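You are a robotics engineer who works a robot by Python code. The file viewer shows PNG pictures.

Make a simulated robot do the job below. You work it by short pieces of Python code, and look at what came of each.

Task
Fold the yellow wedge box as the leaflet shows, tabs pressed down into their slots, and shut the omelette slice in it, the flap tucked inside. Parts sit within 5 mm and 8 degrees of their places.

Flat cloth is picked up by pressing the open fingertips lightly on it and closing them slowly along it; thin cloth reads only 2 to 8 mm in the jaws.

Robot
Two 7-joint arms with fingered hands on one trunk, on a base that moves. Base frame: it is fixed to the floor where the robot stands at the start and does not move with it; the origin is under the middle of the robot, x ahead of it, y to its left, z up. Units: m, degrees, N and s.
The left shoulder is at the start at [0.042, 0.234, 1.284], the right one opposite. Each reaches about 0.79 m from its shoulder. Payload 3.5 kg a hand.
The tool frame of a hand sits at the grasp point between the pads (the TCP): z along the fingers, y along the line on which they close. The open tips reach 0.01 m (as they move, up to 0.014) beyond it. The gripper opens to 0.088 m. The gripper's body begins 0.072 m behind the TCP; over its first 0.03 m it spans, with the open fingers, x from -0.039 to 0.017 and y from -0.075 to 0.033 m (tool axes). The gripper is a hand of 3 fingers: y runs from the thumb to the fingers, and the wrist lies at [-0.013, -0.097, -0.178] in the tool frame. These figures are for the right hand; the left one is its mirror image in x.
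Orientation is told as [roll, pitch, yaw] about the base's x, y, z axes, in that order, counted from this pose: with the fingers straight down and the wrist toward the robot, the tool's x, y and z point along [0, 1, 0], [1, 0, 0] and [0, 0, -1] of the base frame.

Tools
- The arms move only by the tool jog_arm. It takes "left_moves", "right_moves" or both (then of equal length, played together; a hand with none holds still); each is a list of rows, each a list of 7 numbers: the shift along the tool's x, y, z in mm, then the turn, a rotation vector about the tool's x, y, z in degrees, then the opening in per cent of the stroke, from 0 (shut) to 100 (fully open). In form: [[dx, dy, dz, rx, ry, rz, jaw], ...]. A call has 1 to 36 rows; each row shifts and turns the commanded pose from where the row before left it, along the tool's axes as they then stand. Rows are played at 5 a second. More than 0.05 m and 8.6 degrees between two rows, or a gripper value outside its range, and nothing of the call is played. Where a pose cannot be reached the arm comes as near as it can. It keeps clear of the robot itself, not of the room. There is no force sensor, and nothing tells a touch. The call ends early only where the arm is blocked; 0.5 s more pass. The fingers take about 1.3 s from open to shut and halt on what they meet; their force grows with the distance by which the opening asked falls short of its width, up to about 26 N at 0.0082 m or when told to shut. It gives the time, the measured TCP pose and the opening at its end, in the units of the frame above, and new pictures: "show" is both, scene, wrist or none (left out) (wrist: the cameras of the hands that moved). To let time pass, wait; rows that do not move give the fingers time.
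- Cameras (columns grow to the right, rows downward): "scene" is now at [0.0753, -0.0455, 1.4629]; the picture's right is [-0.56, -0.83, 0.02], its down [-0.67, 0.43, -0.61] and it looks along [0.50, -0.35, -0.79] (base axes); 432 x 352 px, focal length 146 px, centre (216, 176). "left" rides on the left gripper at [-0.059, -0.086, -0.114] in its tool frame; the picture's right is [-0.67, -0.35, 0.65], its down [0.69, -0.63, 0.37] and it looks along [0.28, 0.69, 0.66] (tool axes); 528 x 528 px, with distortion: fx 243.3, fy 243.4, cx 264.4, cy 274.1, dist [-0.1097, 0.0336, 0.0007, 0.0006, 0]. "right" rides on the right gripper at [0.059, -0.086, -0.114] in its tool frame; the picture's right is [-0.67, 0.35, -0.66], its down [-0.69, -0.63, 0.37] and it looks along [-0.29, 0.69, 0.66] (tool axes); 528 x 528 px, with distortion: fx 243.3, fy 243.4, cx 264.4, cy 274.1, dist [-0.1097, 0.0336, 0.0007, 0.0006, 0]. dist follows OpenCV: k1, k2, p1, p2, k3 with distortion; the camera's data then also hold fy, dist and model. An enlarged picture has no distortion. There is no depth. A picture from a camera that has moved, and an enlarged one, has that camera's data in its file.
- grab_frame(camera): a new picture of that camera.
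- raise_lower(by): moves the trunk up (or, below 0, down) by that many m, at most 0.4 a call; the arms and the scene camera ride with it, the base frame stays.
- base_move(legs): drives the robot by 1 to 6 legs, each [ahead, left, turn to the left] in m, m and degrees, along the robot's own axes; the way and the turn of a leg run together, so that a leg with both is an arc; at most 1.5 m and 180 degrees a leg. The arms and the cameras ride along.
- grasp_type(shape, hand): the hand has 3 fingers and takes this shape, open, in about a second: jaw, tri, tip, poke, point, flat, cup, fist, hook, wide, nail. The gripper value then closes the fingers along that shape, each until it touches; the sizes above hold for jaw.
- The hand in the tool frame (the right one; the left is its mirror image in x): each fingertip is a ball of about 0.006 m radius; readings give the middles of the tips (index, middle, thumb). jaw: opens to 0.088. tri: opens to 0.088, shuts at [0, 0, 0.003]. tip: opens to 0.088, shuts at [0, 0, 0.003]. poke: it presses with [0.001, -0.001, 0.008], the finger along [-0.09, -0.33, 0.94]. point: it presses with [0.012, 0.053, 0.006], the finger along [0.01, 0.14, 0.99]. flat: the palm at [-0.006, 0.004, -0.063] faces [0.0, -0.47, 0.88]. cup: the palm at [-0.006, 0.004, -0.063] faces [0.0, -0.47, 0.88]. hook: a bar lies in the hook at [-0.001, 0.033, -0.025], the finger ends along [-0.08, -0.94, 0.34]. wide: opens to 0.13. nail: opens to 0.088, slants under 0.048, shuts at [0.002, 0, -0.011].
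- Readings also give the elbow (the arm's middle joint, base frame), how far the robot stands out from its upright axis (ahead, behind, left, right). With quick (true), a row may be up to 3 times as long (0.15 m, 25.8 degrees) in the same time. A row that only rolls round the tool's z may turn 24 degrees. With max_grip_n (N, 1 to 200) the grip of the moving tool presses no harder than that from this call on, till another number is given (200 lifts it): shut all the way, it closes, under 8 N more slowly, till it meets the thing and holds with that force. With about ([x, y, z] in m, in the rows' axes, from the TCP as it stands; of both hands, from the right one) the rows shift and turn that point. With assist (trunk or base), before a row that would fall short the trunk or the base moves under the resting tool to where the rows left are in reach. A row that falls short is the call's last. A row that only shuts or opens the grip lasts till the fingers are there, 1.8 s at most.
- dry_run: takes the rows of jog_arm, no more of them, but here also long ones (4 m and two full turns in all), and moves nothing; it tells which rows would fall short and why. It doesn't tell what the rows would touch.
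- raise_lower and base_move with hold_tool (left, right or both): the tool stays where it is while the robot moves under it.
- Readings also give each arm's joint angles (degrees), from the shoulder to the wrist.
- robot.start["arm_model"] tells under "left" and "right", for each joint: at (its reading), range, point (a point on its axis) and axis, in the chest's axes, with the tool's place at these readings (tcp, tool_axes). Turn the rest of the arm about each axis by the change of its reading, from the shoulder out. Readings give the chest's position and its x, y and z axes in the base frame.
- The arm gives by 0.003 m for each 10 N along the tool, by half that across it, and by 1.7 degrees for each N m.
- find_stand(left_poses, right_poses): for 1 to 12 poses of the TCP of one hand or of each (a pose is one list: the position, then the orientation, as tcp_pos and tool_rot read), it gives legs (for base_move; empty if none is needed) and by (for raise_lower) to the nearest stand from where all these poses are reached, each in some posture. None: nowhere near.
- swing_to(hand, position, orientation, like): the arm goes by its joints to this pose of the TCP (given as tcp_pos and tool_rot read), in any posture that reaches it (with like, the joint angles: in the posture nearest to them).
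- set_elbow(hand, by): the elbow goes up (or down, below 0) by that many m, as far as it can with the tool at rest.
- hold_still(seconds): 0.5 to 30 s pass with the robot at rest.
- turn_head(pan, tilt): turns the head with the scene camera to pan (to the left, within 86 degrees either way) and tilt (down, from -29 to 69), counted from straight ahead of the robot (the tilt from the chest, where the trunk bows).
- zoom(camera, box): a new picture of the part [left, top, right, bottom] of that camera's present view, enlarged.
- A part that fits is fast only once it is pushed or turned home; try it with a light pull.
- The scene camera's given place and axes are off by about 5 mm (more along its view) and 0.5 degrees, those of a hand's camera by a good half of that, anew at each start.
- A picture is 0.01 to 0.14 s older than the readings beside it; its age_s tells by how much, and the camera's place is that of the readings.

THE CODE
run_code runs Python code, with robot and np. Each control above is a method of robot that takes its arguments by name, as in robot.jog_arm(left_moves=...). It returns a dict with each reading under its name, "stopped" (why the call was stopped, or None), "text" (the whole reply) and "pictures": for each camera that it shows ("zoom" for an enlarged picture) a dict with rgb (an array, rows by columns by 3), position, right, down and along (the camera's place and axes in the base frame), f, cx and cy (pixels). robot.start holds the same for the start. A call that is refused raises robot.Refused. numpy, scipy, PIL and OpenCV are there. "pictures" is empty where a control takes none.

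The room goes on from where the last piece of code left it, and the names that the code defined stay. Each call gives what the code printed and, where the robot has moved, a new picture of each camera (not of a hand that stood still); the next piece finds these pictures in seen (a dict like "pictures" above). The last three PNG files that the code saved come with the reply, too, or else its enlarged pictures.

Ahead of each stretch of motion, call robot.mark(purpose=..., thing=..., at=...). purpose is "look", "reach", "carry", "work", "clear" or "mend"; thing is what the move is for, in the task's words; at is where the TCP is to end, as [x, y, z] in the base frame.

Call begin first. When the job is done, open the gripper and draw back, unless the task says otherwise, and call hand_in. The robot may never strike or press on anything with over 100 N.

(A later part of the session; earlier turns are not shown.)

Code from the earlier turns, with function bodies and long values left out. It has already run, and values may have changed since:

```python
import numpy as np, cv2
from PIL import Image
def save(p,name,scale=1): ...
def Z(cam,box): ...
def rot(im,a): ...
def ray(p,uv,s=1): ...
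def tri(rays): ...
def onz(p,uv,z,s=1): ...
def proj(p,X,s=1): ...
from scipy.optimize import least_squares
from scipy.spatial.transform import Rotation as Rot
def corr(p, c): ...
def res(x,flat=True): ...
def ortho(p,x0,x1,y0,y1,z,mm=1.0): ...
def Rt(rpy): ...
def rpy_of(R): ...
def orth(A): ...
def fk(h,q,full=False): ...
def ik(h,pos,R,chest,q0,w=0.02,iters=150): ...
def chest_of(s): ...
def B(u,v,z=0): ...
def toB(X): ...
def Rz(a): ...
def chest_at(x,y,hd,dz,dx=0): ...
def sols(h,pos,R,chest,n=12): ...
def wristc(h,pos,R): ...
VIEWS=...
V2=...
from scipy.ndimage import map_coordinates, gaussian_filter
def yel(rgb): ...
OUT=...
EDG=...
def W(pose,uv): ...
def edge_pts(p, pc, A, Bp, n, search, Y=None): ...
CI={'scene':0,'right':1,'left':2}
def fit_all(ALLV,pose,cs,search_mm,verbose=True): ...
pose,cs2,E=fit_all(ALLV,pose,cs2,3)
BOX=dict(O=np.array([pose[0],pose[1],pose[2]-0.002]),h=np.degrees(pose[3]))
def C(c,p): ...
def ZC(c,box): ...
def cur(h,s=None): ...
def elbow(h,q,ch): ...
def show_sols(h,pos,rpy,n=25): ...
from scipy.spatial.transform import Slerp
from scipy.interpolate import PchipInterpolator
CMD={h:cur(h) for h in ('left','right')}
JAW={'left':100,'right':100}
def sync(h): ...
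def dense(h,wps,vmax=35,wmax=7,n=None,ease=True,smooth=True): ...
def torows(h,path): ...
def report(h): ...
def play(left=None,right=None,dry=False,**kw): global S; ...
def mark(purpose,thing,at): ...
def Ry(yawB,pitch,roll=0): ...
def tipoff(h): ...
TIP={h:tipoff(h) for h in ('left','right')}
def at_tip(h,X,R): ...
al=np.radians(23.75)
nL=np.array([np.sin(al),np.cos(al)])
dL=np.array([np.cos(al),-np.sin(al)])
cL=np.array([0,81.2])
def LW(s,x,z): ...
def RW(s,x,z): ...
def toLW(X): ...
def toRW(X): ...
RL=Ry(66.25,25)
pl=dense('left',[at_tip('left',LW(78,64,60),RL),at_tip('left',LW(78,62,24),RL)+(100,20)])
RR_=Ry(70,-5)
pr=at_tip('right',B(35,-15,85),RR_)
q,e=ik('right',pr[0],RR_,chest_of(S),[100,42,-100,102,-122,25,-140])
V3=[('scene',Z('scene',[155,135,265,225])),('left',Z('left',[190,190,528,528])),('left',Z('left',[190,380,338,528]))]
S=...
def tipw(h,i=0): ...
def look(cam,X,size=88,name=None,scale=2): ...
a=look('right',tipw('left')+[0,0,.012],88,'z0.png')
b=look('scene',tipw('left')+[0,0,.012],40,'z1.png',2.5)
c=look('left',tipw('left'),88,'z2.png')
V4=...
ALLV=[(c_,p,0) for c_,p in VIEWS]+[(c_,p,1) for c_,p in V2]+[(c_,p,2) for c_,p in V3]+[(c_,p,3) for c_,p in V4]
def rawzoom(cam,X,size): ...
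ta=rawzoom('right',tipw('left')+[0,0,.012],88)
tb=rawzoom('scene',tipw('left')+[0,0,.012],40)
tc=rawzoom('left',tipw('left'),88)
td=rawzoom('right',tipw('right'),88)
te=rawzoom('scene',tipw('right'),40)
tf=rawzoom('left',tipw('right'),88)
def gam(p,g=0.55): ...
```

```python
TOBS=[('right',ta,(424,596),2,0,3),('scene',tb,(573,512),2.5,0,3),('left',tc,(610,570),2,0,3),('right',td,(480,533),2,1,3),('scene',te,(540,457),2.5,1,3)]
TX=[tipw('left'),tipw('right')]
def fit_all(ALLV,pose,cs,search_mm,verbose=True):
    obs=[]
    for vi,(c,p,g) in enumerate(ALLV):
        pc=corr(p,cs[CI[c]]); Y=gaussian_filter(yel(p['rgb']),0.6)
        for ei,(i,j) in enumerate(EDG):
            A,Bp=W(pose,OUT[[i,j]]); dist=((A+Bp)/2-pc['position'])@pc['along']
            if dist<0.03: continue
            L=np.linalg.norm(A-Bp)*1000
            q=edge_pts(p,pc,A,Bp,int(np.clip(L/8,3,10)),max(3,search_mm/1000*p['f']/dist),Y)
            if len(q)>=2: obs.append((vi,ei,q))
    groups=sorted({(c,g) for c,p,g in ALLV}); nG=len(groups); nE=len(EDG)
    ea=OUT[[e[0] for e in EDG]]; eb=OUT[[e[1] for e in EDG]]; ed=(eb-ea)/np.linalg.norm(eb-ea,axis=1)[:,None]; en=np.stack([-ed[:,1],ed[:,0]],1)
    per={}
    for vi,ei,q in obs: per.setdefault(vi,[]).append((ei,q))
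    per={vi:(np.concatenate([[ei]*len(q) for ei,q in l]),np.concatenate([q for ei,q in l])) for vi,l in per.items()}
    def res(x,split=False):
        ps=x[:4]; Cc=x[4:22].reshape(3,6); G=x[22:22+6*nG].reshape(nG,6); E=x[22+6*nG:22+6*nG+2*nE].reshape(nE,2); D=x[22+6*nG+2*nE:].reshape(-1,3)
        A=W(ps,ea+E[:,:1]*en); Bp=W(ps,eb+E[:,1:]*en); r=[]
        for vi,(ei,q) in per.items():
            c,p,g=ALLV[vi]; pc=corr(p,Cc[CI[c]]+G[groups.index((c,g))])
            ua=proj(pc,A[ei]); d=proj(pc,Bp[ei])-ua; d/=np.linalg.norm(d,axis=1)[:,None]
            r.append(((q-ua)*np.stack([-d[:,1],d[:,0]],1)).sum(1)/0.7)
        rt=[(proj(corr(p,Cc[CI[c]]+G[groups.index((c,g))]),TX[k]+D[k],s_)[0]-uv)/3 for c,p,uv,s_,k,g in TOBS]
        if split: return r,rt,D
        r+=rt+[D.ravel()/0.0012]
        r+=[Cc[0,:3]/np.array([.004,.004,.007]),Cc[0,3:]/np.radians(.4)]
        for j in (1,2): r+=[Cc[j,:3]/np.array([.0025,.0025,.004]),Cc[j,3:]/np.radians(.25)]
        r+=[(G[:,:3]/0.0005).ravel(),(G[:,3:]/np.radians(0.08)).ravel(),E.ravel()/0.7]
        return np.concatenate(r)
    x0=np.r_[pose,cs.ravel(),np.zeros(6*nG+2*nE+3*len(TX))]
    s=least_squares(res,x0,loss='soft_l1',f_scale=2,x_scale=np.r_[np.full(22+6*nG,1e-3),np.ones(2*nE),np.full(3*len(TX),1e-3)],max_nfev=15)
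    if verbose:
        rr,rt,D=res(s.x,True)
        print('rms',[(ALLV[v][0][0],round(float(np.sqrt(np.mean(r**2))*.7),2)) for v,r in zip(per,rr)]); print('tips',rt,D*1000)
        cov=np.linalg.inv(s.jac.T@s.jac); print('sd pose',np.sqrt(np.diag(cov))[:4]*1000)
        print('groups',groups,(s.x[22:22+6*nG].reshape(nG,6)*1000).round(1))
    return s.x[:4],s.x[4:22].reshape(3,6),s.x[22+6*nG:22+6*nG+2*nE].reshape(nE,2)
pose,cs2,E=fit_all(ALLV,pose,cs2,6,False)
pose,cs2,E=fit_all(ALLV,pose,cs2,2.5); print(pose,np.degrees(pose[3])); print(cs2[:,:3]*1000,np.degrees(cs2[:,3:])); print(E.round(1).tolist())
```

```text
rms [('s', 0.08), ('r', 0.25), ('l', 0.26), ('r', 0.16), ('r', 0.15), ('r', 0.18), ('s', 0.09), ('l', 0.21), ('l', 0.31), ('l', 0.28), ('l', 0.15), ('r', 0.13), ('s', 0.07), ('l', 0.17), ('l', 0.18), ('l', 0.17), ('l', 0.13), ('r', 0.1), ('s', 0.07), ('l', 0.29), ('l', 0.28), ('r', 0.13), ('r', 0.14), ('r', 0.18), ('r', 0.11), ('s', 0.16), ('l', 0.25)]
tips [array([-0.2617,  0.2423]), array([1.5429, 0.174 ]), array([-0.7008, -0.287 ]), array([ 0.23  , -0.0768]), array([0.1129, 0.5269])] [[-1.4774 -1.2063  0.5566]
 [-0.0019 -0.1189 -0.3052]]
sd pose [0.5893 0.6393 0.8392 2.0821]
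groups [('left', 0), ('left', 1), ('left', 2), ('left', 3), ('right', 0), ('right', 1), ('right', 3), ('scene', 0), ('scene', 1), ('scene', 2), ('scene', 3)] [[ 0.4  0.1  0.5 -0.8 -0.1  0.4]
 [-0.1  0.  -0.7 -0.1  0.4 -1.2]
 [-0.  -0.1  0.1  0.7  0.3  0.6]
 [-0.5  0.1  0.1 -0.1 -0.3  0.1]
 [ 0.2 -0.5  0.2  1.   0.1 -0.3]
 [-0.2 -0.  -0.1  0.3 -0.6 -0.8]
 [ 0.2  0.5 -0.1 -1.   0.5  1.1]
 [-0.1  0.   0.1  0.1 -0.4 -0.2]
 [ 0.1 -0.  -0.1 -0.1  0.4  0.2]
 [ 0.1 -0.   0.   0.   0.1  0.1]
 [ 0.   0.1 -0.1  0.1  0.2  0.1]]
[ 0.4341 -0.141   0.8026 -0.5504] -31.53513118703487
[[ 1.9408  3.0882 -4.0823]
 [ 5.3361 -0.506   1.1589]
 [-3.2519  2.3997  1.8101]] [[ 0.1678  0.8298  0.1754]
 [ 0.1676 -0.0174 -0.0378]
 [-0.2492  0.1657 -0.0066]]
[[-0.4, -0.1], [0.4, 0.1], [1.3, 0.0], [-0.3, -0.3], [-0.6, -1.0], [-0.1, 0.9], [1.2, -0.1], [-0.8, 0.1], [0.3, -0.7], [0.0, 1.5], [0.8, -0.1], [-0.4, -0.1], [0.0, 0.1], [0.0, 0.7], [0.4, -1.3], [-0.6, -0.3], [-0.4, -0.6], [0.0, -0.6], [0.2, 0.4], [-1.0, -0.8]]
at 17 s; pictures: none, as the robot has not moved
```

```python
CAL={'scene':cs2[0],'right':cs2[1],'left':cs2[2]}
BOX=dict(O=np.array([pose[0],pose[1],pose[2]-0.002]),h=np.degrees(pose[3]))
BOX0=dict(BOX)
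TC={'left':cur('left')[1].T@np.array([-1.48,-1.2,0.56])/1000,'right':cur('right')[1].T@np.array([0,-0.12,-0.3])/1000}; print(TC)
def tipw(h,i=0):
    p,R=cur(h); return p+R@(np.array(S[h+'_fingertips'][i])+(TC[h] if i==0 else 0))
TIP={h:tipoff(h)+TC[h] for h in ('left','right')}; POKE=dict(TIP)
def report(h):
    p,R=cur(h); tip=tipw(h)
    print(f"t={S['time']} {h}: tcpB {toB(p).round(1)} err {(toB(p)-toB(CMD[h][0])).round(1)} roterr {np.degrees(Rot.from_matrix(R@CMD[h][1].T).as_rotvec()).round(1)} tipB {toB(tip).round(1)} tips {(np.array(S[h+'_fingertips'])*1000).round(1).tolist()} open {S[h+'_opening']}\n    q {S[h+'_joint angles']} elbow {S[h+'_elbow']}")
RH=Ry(70,-17)
pr=dense('right',[at_tip('right',B(45,-8,30),RH),at_tip('right',B(45,-8,11),RH)+(100,12),at_tip('right',B(45,-8,5),RH)+(100,3)])
pl=dense('left',[at_tip('left',LW(78,61,10),RL)+(100,4)],n=len(pr))
mark('work','floor of the wedge box',pr[-1][0])
play(left=pl,right=pr); print(toLW(tipw('left')))
def lk(cam,X,size,name,scale=None,g=0.7):
    z=C(cam,rawzoom(cam,X,size)); scale=scale or (2.3 if cam=='scene' else 1.8); z['s']=scale
    save(gam(z,g),name,scale); return z
a=lk('right',tipw('left')+[0,0,.005],88,'z0.png'); b=lk('scene',tipw('left')+[0,0,.005],40,'z1.png')
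```

```text
{'left': array([-0.0001, -0.002 ,  0.0003]), 'right': array([-0.0001, -0.0001,  0.0003])}
t=19.2 left: tcpB [ 93.8 110.6  13.1] err [-1.1  0.6  1.1] roterr [0.1 0.2 0.1] tipB [ 94.9 106.2  11.1] tips [[-2.6, -0.4, 3.0], [7.5, -2.8, -39.5], [-5.7, -2.3, -35.4]] open 0.0
    q [100.5, 49.2, -97.1, 87.1, 111.9, -86.2, 140.2] elbow [0.4613, 0.1603, 1.1218]
t=19.2 right: tcpB [45.7 -9.2  8.5] err [0.  1.1 0.2] roterr [ 0.1 -0.2 -0.2] tipB [45.  -6.9  5.2] tips [[1.5, 1.0, 3.4], [-6.8, -2.8, -39.5], [4.6, -2.6, -33.4]] open 0.0
    q [85.2, 46.4, -88.2, 109.2, -158.4, 32.9, -130.9] elbow [0.2126, -0.4994, 1.0468]
[76.7903 61.1278 11.1078]
at 19 s; pictures: scene, right, left, z0.png, z1.png
```

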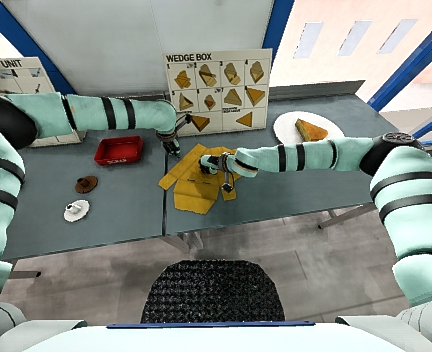

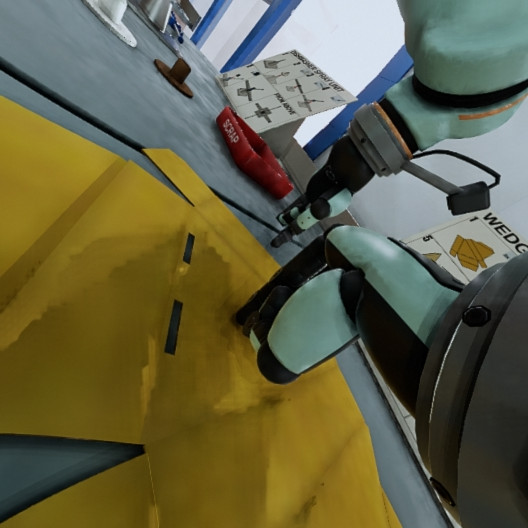

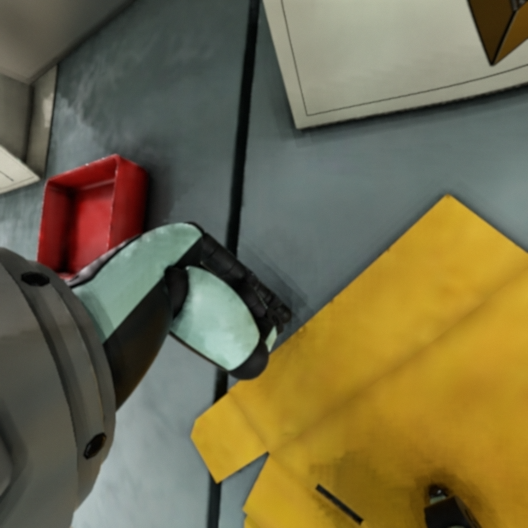

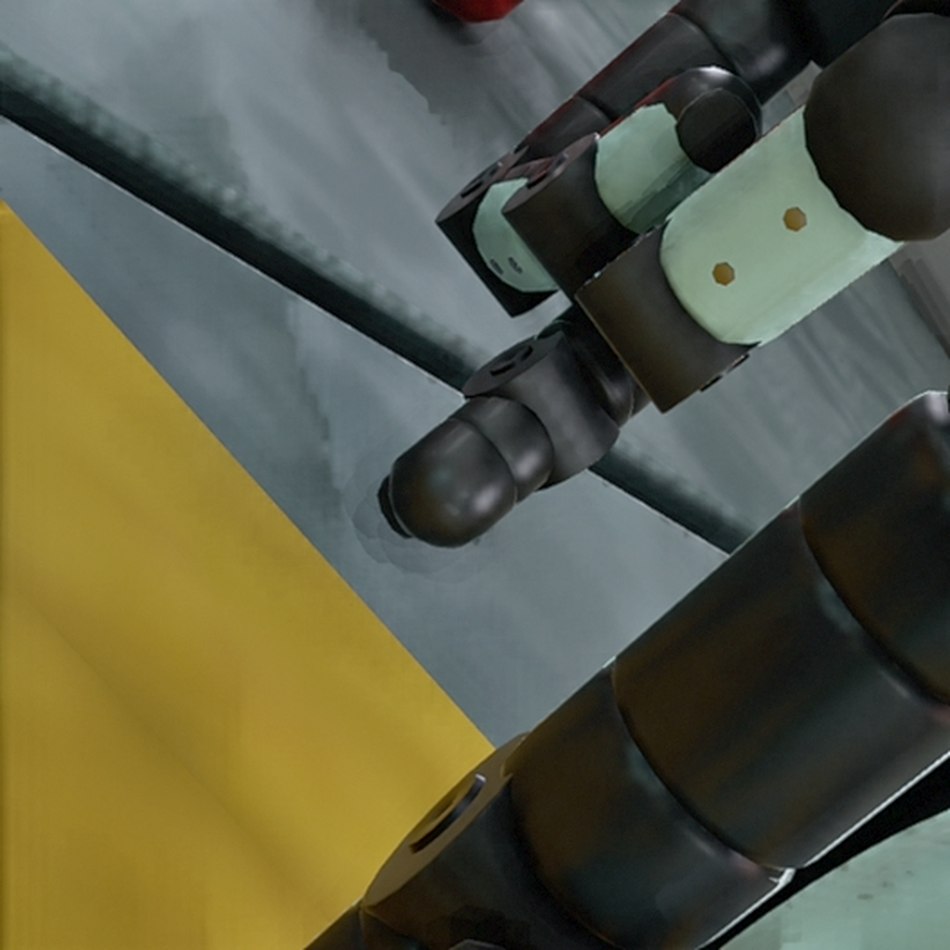

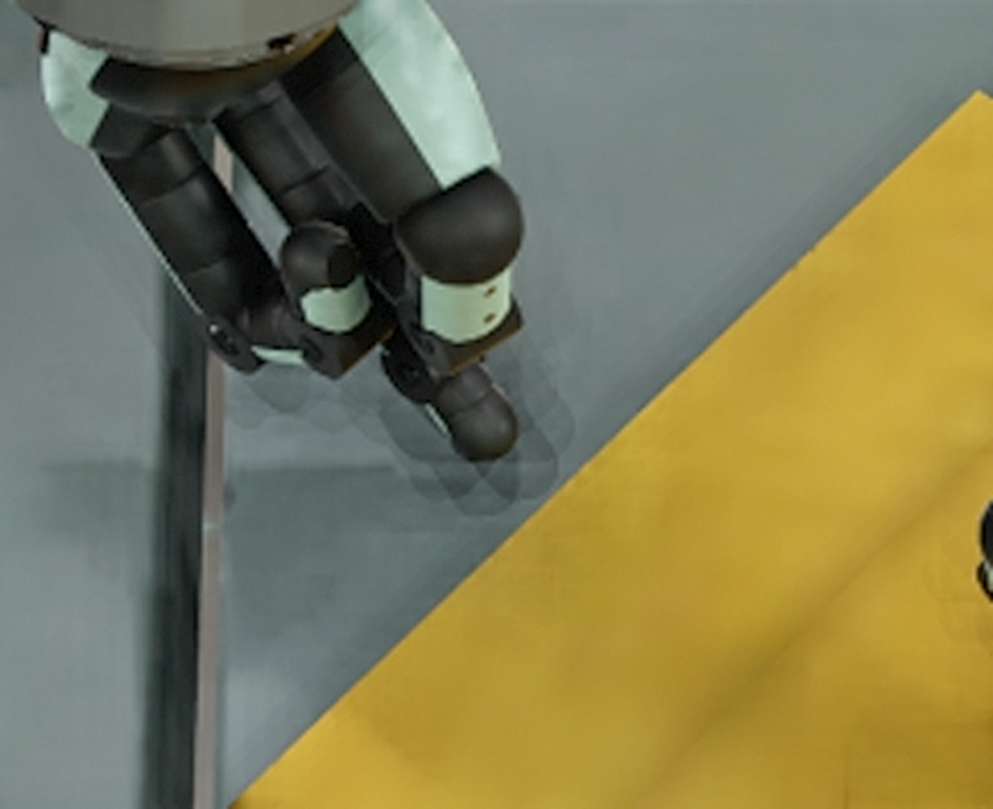

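```python
V5=[('right',Z('right',[0,80,300,380])),('right',Z('right',[130,130,280,280])),('right',Z('right',[0,350,178,528])),('right',Z('right',[260,340,448,528])),('right',Z('right',[0,70,160,230])),('scene',Z('scene',[155,135,265,225])),('left',Z('left',[190,190,528,528]))]
ALLV+=[(c_,p,4) for c_,p in V5]
pose,cs2,E=fit_all(ALLV,pose,cs2,3); print(pose,np.degrees(pose[3])); print(cs2[:,:3]*1000,np.degrees(cs2[:,3:]))
a=lk('left',tipw('right'),88,'z0.png'); b=lk('right',tipw('right'),88,'z1.png')
print(proj(a,tipw('right'),1.8),proj(b,tipw('right'),1.8))
```

```text
rms [('s', 0.08), ('r', 0.23), ('l', 0.23), ('r', 0.17), ('r', 0.14), ('r', 0.19), ('s', 0.09), ('l', 0.21), ('l', 0.31), ('l', 0.3), ('l', 0.15), ('r', 0.13), ('s', 0.07), ('l', 0.17), ('l', 0.18), ('l', 0.18), ('l', 0.09), ('r', 0.12), ('s', 0.07), ('l', 0.29), ('l', 0.26), ('r', 0.11), ('r', 0.13), ('r', 0.19), ('r', 0.14), ('s', 0.16), ('l', 0.25), ('r', 0.14), ('r', 0.13), ('r', 0.22), ('r', 0.19), ('r', 0.19), ('s', 0.1), ('l', 0.16)]
tips [array([0.1093, 0.1743]), array([ 1.5461, -0.0783]), array([-0.6099, -0.6018]), array([ 0.3024, -0.1373]), array([0.1766, 0.5127])] [[-1.4799 -1.2047  0.6337]
 [-0.0662 -0.1333 -0.258 ]]
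sd pose [0.551  0.6199 0.7914 1.9952]
groups [('left', 0), ('left', 1), ('left', 2), ('left', 3), ('left', 4), ('right', 0), ('right', 1), ('right', 3), ('right', 4), ('scene', 0), ('scene', 1), ('scene', 2), ('scene', 3), ('scene', 4)] [[ 0.6  0.2  0.6 -0.6 -0.1  0.3]
 [ 0.1 -0.  -0.7  0.1  0.3 -1. ]
 [ 0.1 -0.2  0.3  0.5  0.2  0.5]
 [-0.4  0.1  0.2 -0.1 -0.2  0.1]
 [-0.4  0.1 -0.4 -0.2 -0.3  0.1]
 [ 0.3 -0.5  0.   0.9  0.   0.3]
 [-0.2 -0.1 -0.1  0.4 -0.5 -0.3]
 [ 0.4  0.5 -0.4 -1.   0.3  1.5]
 [-0.3  0.2  0.6  0.1  0.3 -2. ]
 [-0.2  0.   0.1 -0.  -0.3 -0. ]
 [ 0.1  0.  -0.1 -0.1  0.2  0.1]
 [ 0.   0.   0.  -0.   0.   0. ]
 [-0.   0.  -0.1  0.   0.1  0. ]
 [ 0.1 -0.1 -0.   0.1  0.1 -0.2]]
[ 0.4341 -0.141   0.8025 -0.5504] -31.53475846683206
[[ 2.0685  2.9511 -4.0779]
 [ 5.1527 -0.3745  1.5259]
 [-3.3145  2.4497  1.7404]] [[ 0.1552  0.8253  0.1685]
 [ 0.19   -0.0132 -0.0731]
 [-0.2605  0.1585 -0.0119]]
[[491.0209 689.8615]] [[485.162  466.8771]]
at 19 s; pictures: z0.png, z1.png
```

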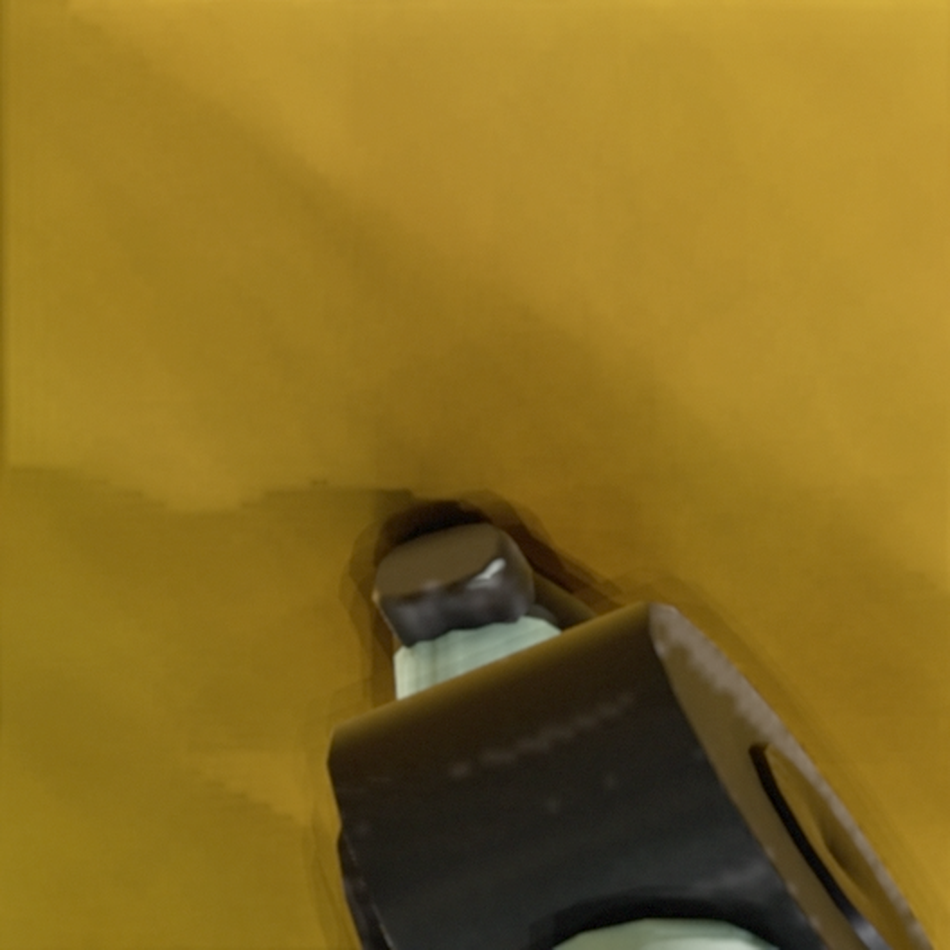

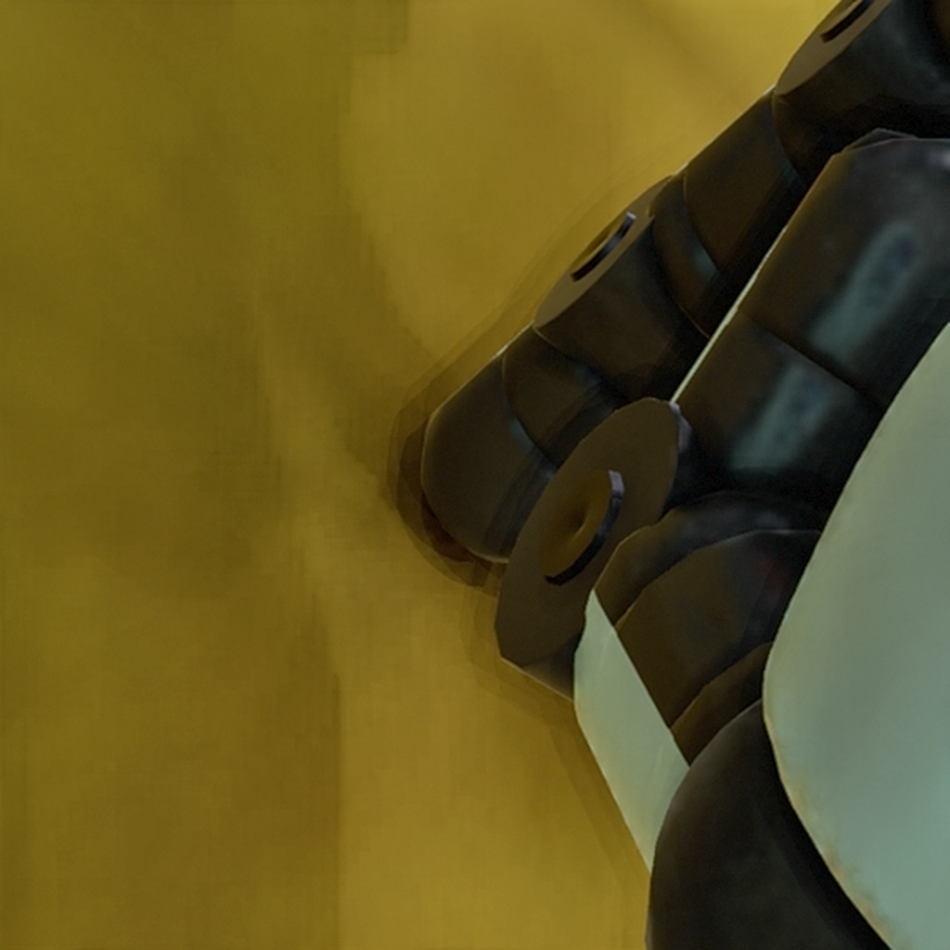

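```python
a=lk('right',B(-15,-81,1),88,'z0.png'); 
for X in [B(-20,-80.7,2),B(-20,-80.7,0),B(-30,-80.4,2),B(-30,-80.4,0)]: print(proj(a,X,1.8))
print(toB(a['position']))
im=np.asarray(a['rgb']).astype(int)
u,v=proj(a,B(-20,-80.7,1))[0].round().astype(int)
print(im[v-25:v+25:2,u].tolist())
```

```text
[[292.2691 456.6011]]
[[266.2844 471.5781]]
[[-127.354   423.0493]]
[[-149.8223  439.8068]]
[-44.1127 -98.537   95.6658]
[[110, 92, 24], [67, 52, 15], [61, 47, 25], [51, 40, 19], [34, 26, 9], [8, 6, 1], [4, 6, 6], [5, 8, 7], [8, 10, 10], [9, 13, 12], [13, 19, 18], [21, 29, 26], [30, 40, 37], [35, 46, 42], [37, 49, 45], [40, 52, 49], [42, 54, 50], [43, 56, 51], [43, 56, 52], [39, 54, 50], [41, 55, 52], [41, 55, 51], [42, 56, 52], [42, 57, 54], [44, 59, 56]]
at 19 s; pictures: z0.png
```

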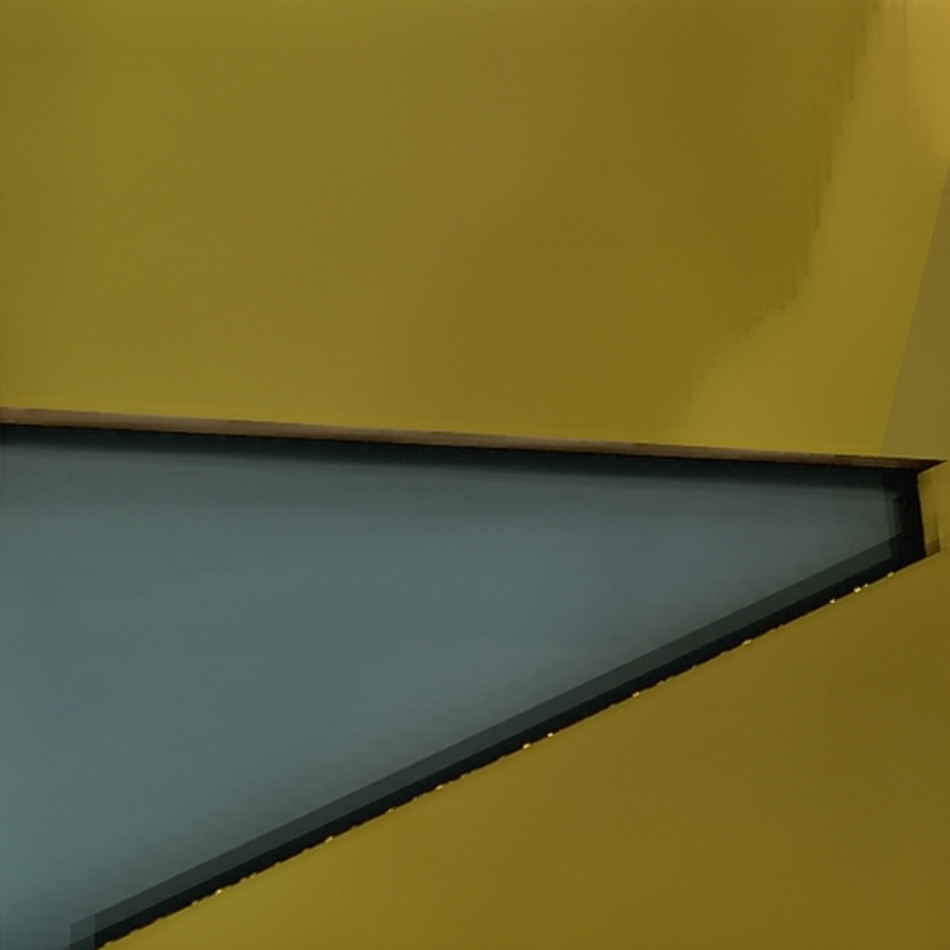

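```python
pr=dense('right',[at_tip('right',B(45,-8,3),RH)+(100,1)],n=4)
pl=dense('left',[at_tip('left',LW(78,58,5.0),RL)+(100,1.5)],n=4)
mark('work','left wall of the wedge box',pl[-1][0])
play(left=pl,right=pr); print(toLW(tipw('left')))
a=lk('right',tipw('left')+[0,0,.003],88,'z0.png'); b=lk('left',tipw('left'),88,'z1.png')
print(proj(a,tipw('left'),1.8),proj(b,tipw('left'),1.8))
```

```text
t=20.9 left: tcpB [ 92.1 107.7   9.2] err [-1.6  0.5  2.2] roterr [0.  0.1 0.1] tipB [ 92.1 103.1   8.3] tips [[-1.8, -1.5, 2.3], [7.5, -2.8, -39.5], [-5.7, -2.3, -35.4]] open 0.0
    q [100.1, 48.6, -97.3, 87.1, 111.3, -85.7, 140.7] elbow [0.4593, 0.1584, 1.1187]
t=20.9 right: tcpB [45.5 -9.5  8.1] err [-0.1  0.8  1.8] roterr [ 0.3 -0.2 -0.1] tipB [43.6 -7.9  5.3] tips [[2.5, 0.1, 2.7], [-6.8, -2.8, -39.5], [5.5, -1.8, -34.1]] open 0.0
    q [85.0, 46.4, -88.1, 109.1, -158.4, 32.7, -130.9] elbow [0.2138, -0.5017, 1.0467]
[75.5229 57.1098  8.3139]
[[450.9398 496.4212]] [[474.1247 463.0382]]
at 21 s; pictures: scene, left, z0.png, z1.png
```

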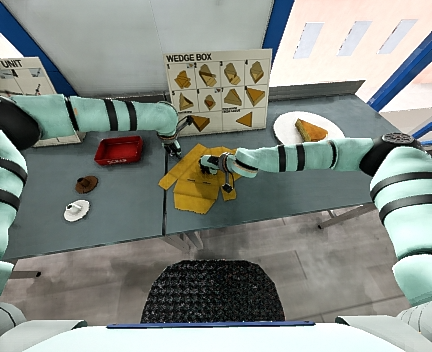

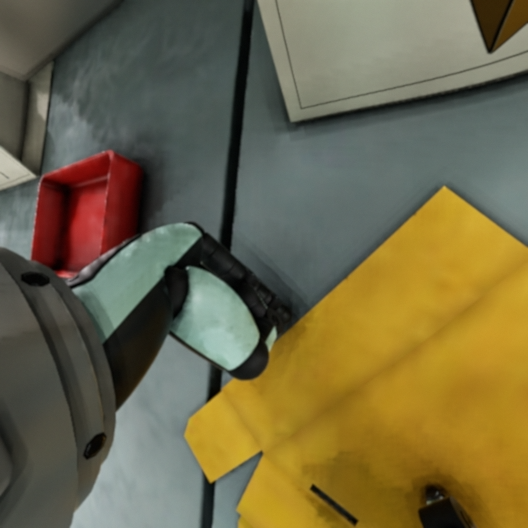

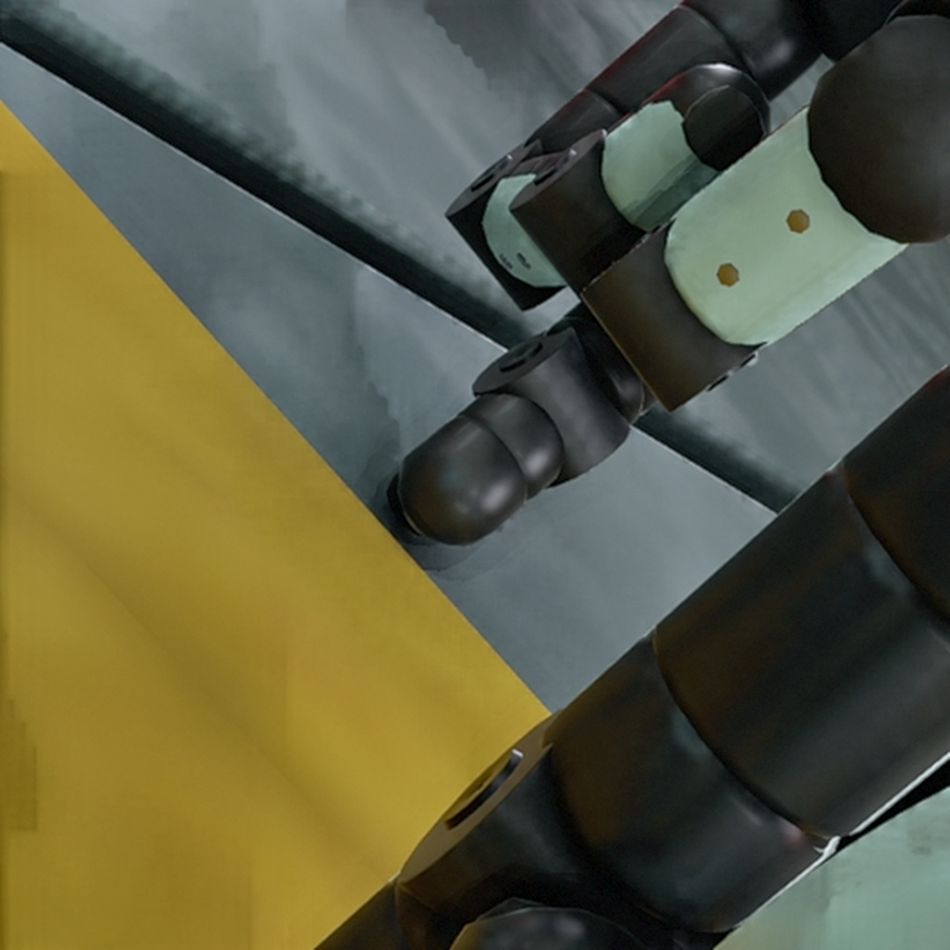

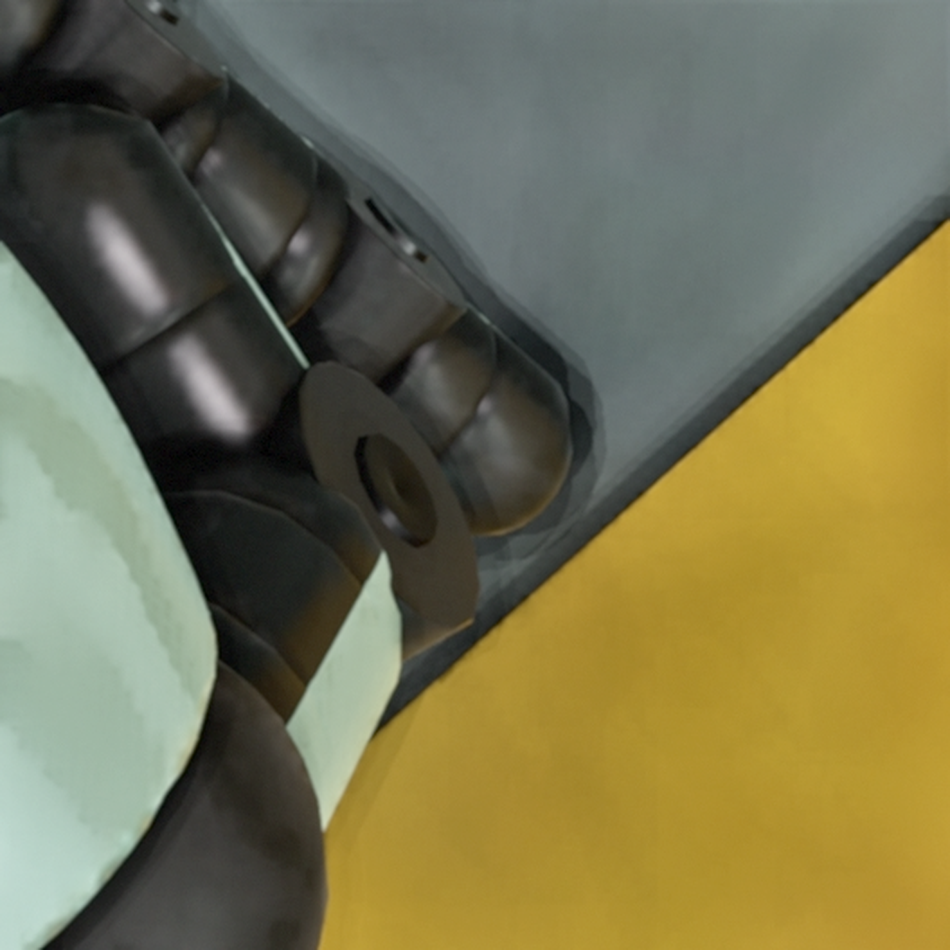

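```python
pl=dense('left',[at_tip('left',LW(78,50.5,5.3),RL)+(100,2)],n=4)
play(left=pl); report('right'); print(toLW(tipw('left')))
a=lk('right',tipw('left')+[0,0,.003],88,'z0.png'); b=lk('left',tipw('left'),88,'z1.png')
print(proj(a,tipw('left'),1.8),proj(b,tipw('left'),1.8))
print(proj(a,np.array([LW(s_,52.3,2) for s_ in (50,78,100)]),1.8),proj(b,np.array([LW(s_,52.3,2) for s_ in (60,78,100)]),1.8))
```

```text
t=22.1 left: tcpB [89.7 99.9  8.6] err [-1.  -0.4  1.3] roterr [0.  0.1 0.1] tipB [89.8 95.3  7.7] tips [[-1.8, -1.5, 2.3], [7.5, -2.8, -39.5], [-5.0, -2.6, -33.9]] open 0.0
    q [100.6, 48.2, -97.5, 88.0, 111.3, -85.9, 142.2] elbow [0.4607, 0.1561, 1.1241]
t=22.1 right: tcpB [45.5 -9.5  8.1] err [-0.1  0.8  1.8] roterr [ 0.2 -0.1 -0.1] tipB [43.6 -7.9  5.3] tips [[2.5, 0.1, 2.7], [-6.8, -2.8, -39.5], [5.5, -1.8, -34.1]] open 0.0
    q [85.0, 46.4, -88.1, 109.2, -158.4, 32.7, -130.9] elbow [0.2138, -0.5017, 1.0467]
[76.4878 49.0203  7.7139]
[[451.055  493.4278]] [[469.9013 462.7137]]
[[232.3128 312.9114]
 [423.39   526.1082]
 [567.0188 686.3638]] [[285.8817 580.4033]
 [487.5429 395.3772]
 [753.0215 151.798 ]]
at 22 s; pictures: scene, left, z0.png, z1.png
```

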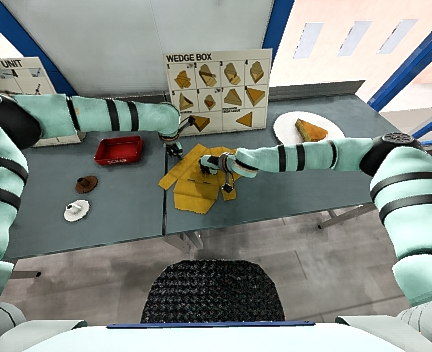

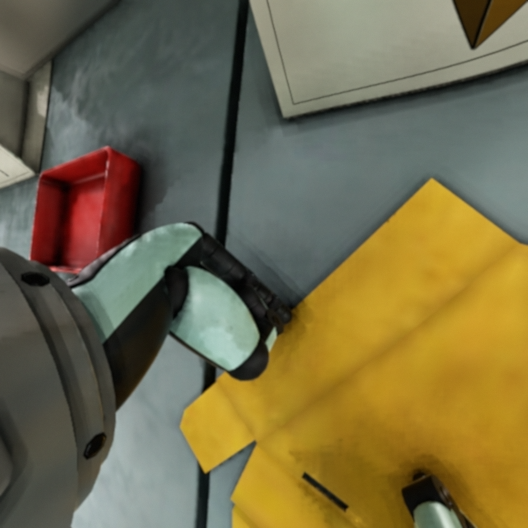

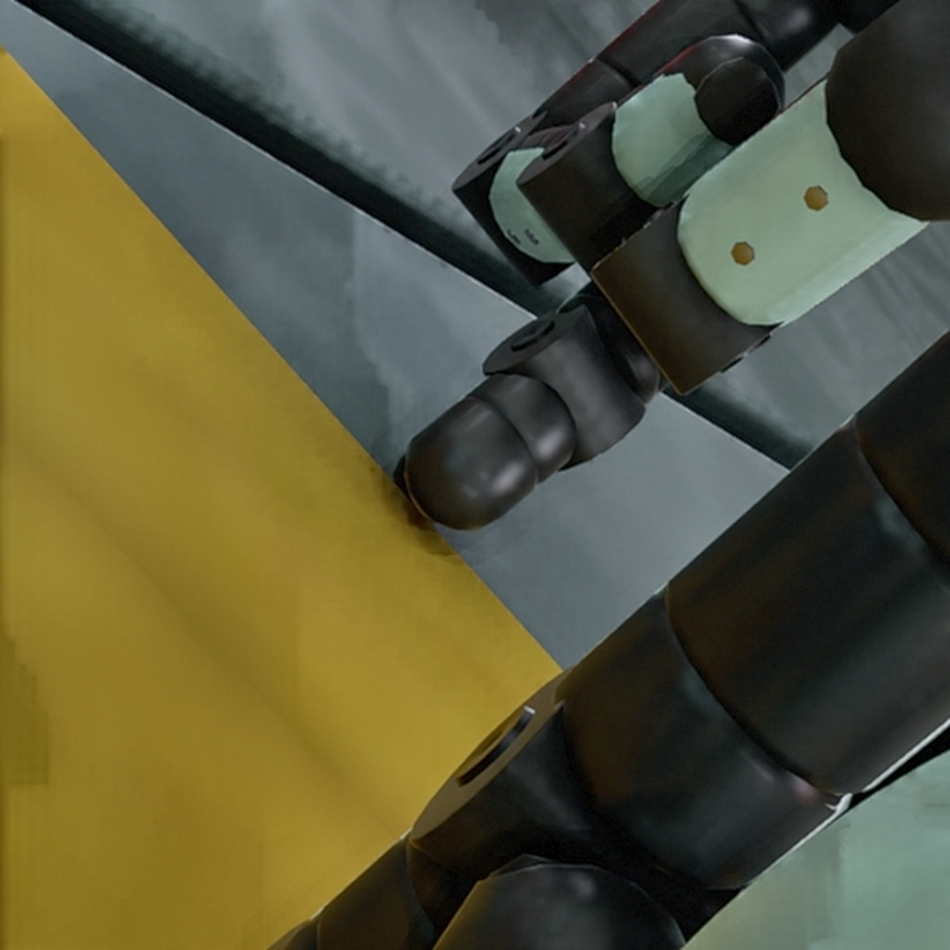

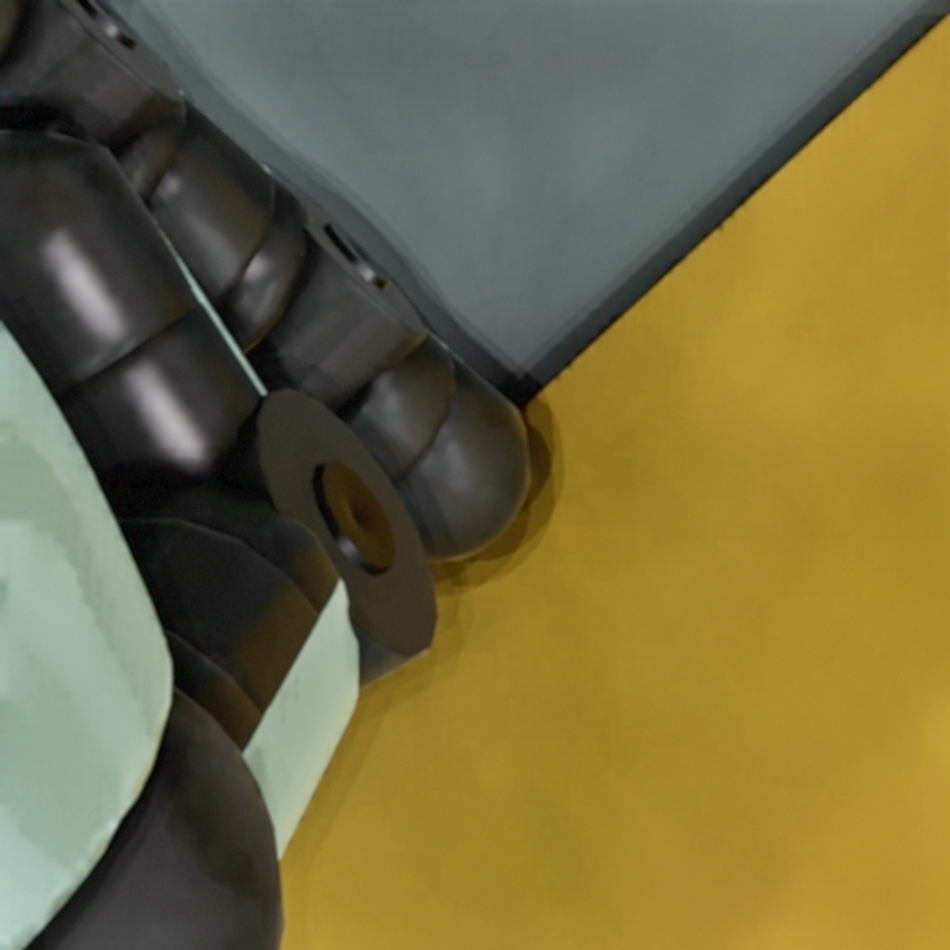

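```python
def arcL(th,push): 
    t=np.radians(th); return LW(78,(52.3-push)*np.cos(t)-1.8,(52.3-push)*np.sin(t)+5.3)
pl=[at_tip('left',arcL(th,pu),RL)+(100,) for th,pu in [(0,1.2),(2,1.8),(5,2),(9,2),(14,2),(19,2),(22,2)]]
mark('work','left wall of the wedge box',pl[-1][0])
play(left=pl); report('right'); print(toLW(tipw('left')))
a=lk('right',tipw('left')+[0,0,.003],176,'z0.png'); b=lk('scene',B(60,40,0),72,'z1.png')
```

```text
t=23.9 left: tcpB [86.9 95.5 28. ] err [-1.5  0.3  1.9] roterr [0.  0.1 0. ] tipB [88.3 92.4 26.4] tips [[-2.4, 0.6, 2.1], [7.5, -2.8, -39.5], [-5.3, -1.7, -34.9]] open 0.0
    q [102.8, 49.0, -97.3, 89.7, 113.6, -87.7, 143.5] elbow [0.4605, 0.158, 1.1353]
t=23.9 right: tcpB [ 47.1 -10.    9. ] err [1.4 0.3 2.7] roterr [ 0.3 -0.  -0.1] tipB [45.9 -8.6  6.9] tips [[1.7, 0.3, 2.0], [-6.8, -2.8, -39.5], [5.5, -1.8, -34.1]] open 0.0
    q [85.0, 46.4, -88.1, 109.1, -158.5, 32.8, -130.9] elbow [0.2138, -0.5, 1.0464]
[76.2952 45.8297 26.4033]
at 24 s; pictures: scene, left, z0.png, z1.png
```

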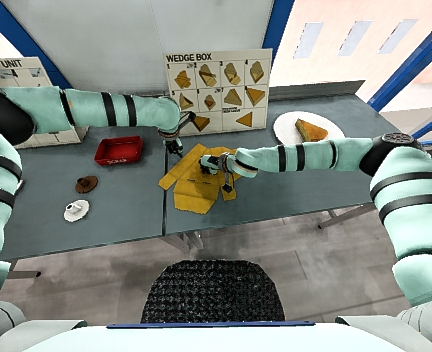

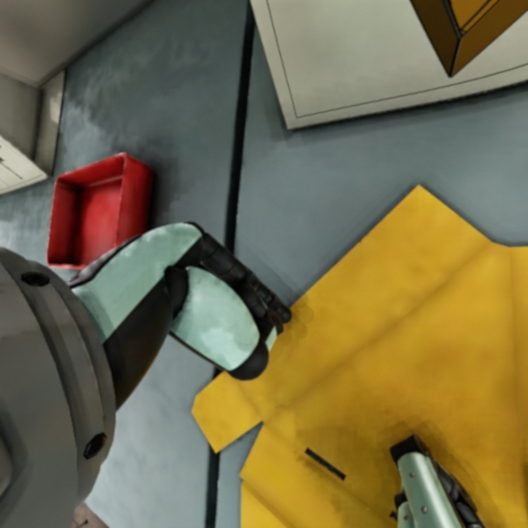

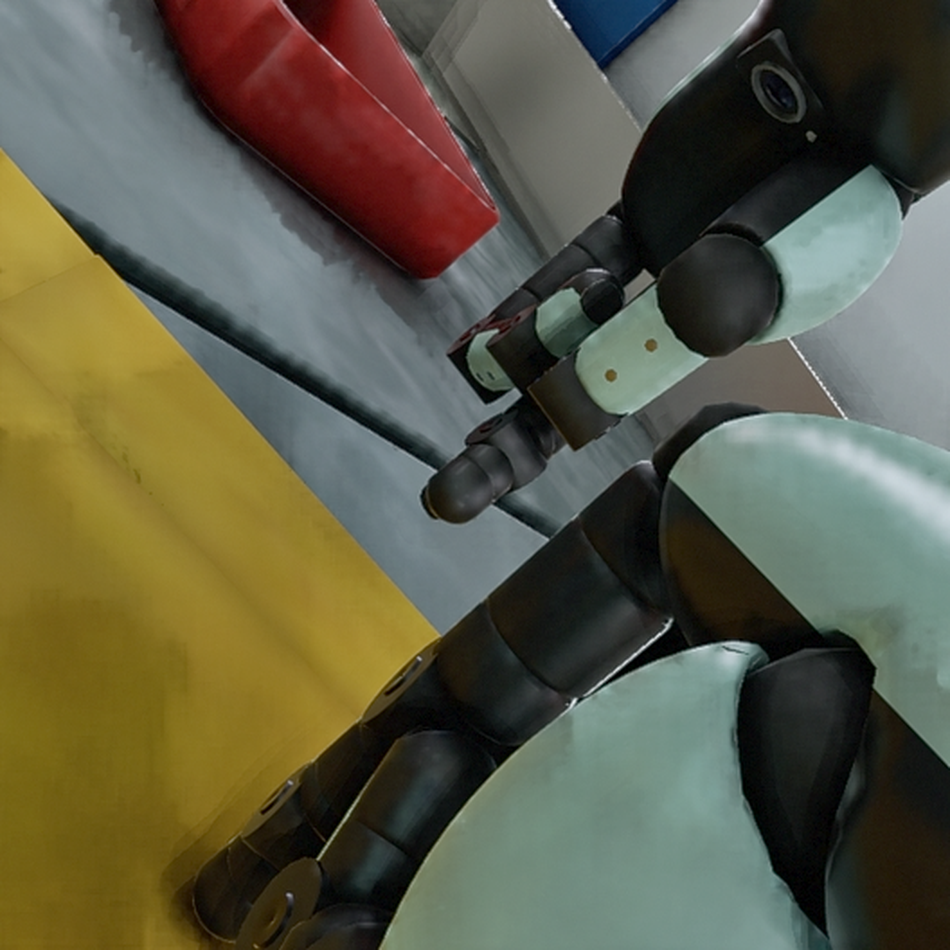

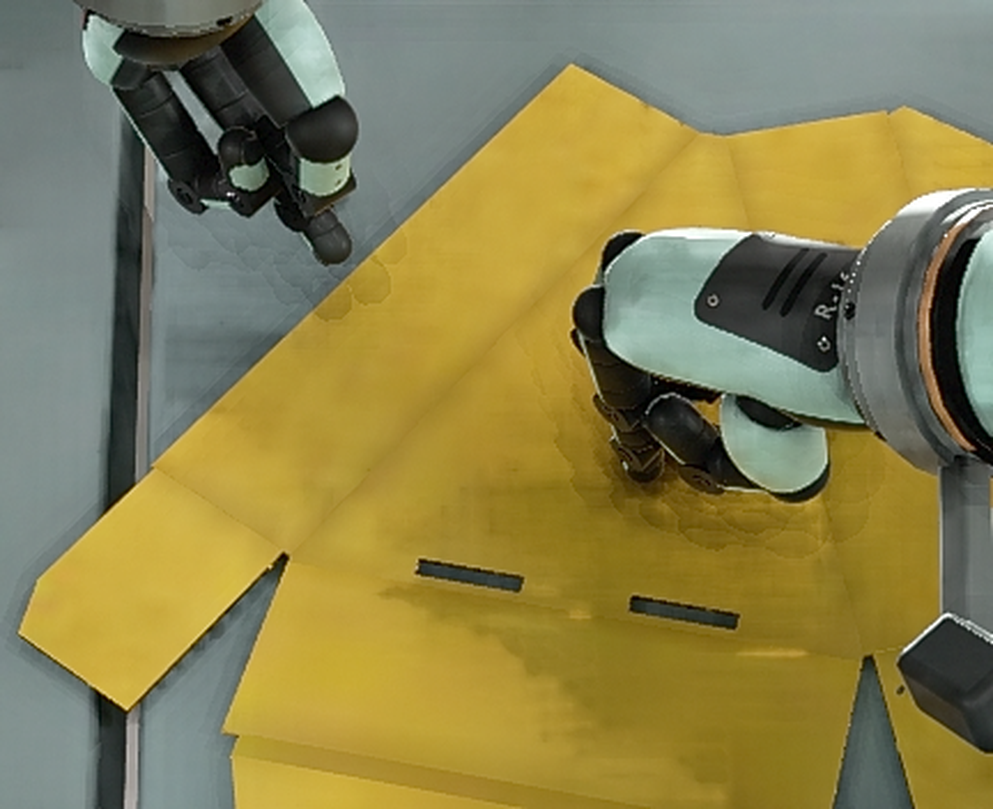

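```python
PAN={ # name:(parent,hinge a,hinge b (panel lies to the left of a->b),outline)
'floor':(None,None,None,[(0,81.2),(174,4.6),(174,-4.6),(0,-81.2)]),
'L':('floor',(0,81.2),(174,4.6),[(0,81.2),(174,4.6),(195.0,52.4),(21,129.0)]),
'R':('floor',(174,-4.6),(0,-81.2),[(174,-4.6),(0,-81.2),(21,-129.0),(195.0,-52.4)]),
'eL':('L',(0,81.2),(21,129.0),[(0.9,83.2),(20.1,127),(-21,143.8),(-37.8,142.4),(-53.5,105.9)]),
'eR':('R',(21,-129.0),(0,-81.2),[(0.9,-83.2),(20.1,-127),(-21,-143.8),(-37.8,-142.4),(-53.5,-105.9)]),
'E':('floor',(0,-81.2),(0,81.2),[(0,-79.9),(0,79.9),(-54.4,79.7),(-54.4,-79.7)]),
'S':('E',(-54.4,-80),(-54.4,80),[(-54.4,-74.6),(-54.4,74.6),(-60.2,74.6),(-60.2,-74.6)]),
'I':('S',(-60.2,-80),(-60.2,80),[(-60.2,-74.6),(-60.2,74.6),(-110.8,53),(-110.8,44),(-113,43),(-113,17),(-110.8,16),(-110.8,-16),(-113,-17),(-113,-43),(-110.8,-44),(-110.8,-53)]),
'lid':('R',(195.0,-52.4),(21,-129.0),[(195.0,-52.6),(27.8,-126),(138.7,-226.1),(199.3,-56.2)]),
'flap':('lid',(199.3,-56.2),(138.7,-226.1),[(184.6,-97.4),(141.5,-218.5),(170.6,-215.5),(201.5,-127.2)]),
}
ANG={k:0. for k in PAN}
def frames(ang,zh=1.0):
    F={}
    for k,(par,a,b,o) in PAN.items():
        if par is None: F[k]=(np.eye(3),np.zeros(3)); continue
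        a3=np.r_[a,zh]; d=np.r_[np.subtract(b,a),0.]; d/=np.linalg.norm(d)
        Ri=Rot.from_rotvec(d*np.radians(ang.get(k,0))).as_matrix(); Rp,tp=F[par]
        F[k]=(Rp@Ri,tp+Rp@(a3-Ri@a3))
    return F
def boxw(box,Xb):
    Xb=np.atleast_2d(Xb); return box['O']+(Xb@Rz(box['h']).T)/1000
def ppt(k,uv,ang=None,z=1.0,box=None):
    Rk,tk=frames(ang or ANG)[k]; uv=np.atleast_2d(uv); X=np.c_[uv,np.full(len(uv),z)]@Rk.T+tk
    return boxw(box or BOX,X)
def overlay(z,name,ang=None,box=None,zz=2.0,g=0.7,extra=None):
    s=z.get('s',1.8); im=np.array(Image.fromarray(gam(z,g)).resize((int(z['rgb'].shape[1]*s),int(z['rgb'].shape[0]*s)),Image.LANCZOS))
    for k in PAN:
        X=ppt(k,PAN[k][3],ang,zz,box)
        for i in range(len(X)):
            L=np.linspace(X[i],X[(i+1)%len(X)],12); ok=(L-z['position'])@z['along']>0.02
            if ok.sum()<2: continue
            uv=proj(z,L[ok],s)
            if np.abs(uv).max()<1e5: cv2.polylines(im,[np.round(uv*8).astype(np.int32)],False,(255,0,255),1,cv2.LINE_AA,3)
    for X in (extra or []):
        u,v=proj(z,X,s)[0]; cv2.circle(im,(int(u),int(v)),4,(0,255,255),1)
    Image.fromarray(im).save(name)
a=lk('right',B(30,70,0),264,'z0.png'); b=lk('scene',B(40,0,0),110,'z1.png'); c=lk('left',B(80,70,0),340,'z2.png')
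overlay(a,'z0.png');overlay(b,'z1.png');overlay(c,'z2.png')
```

```text
at 24 s; pictures: z0.png, z1.png, z2.png
```

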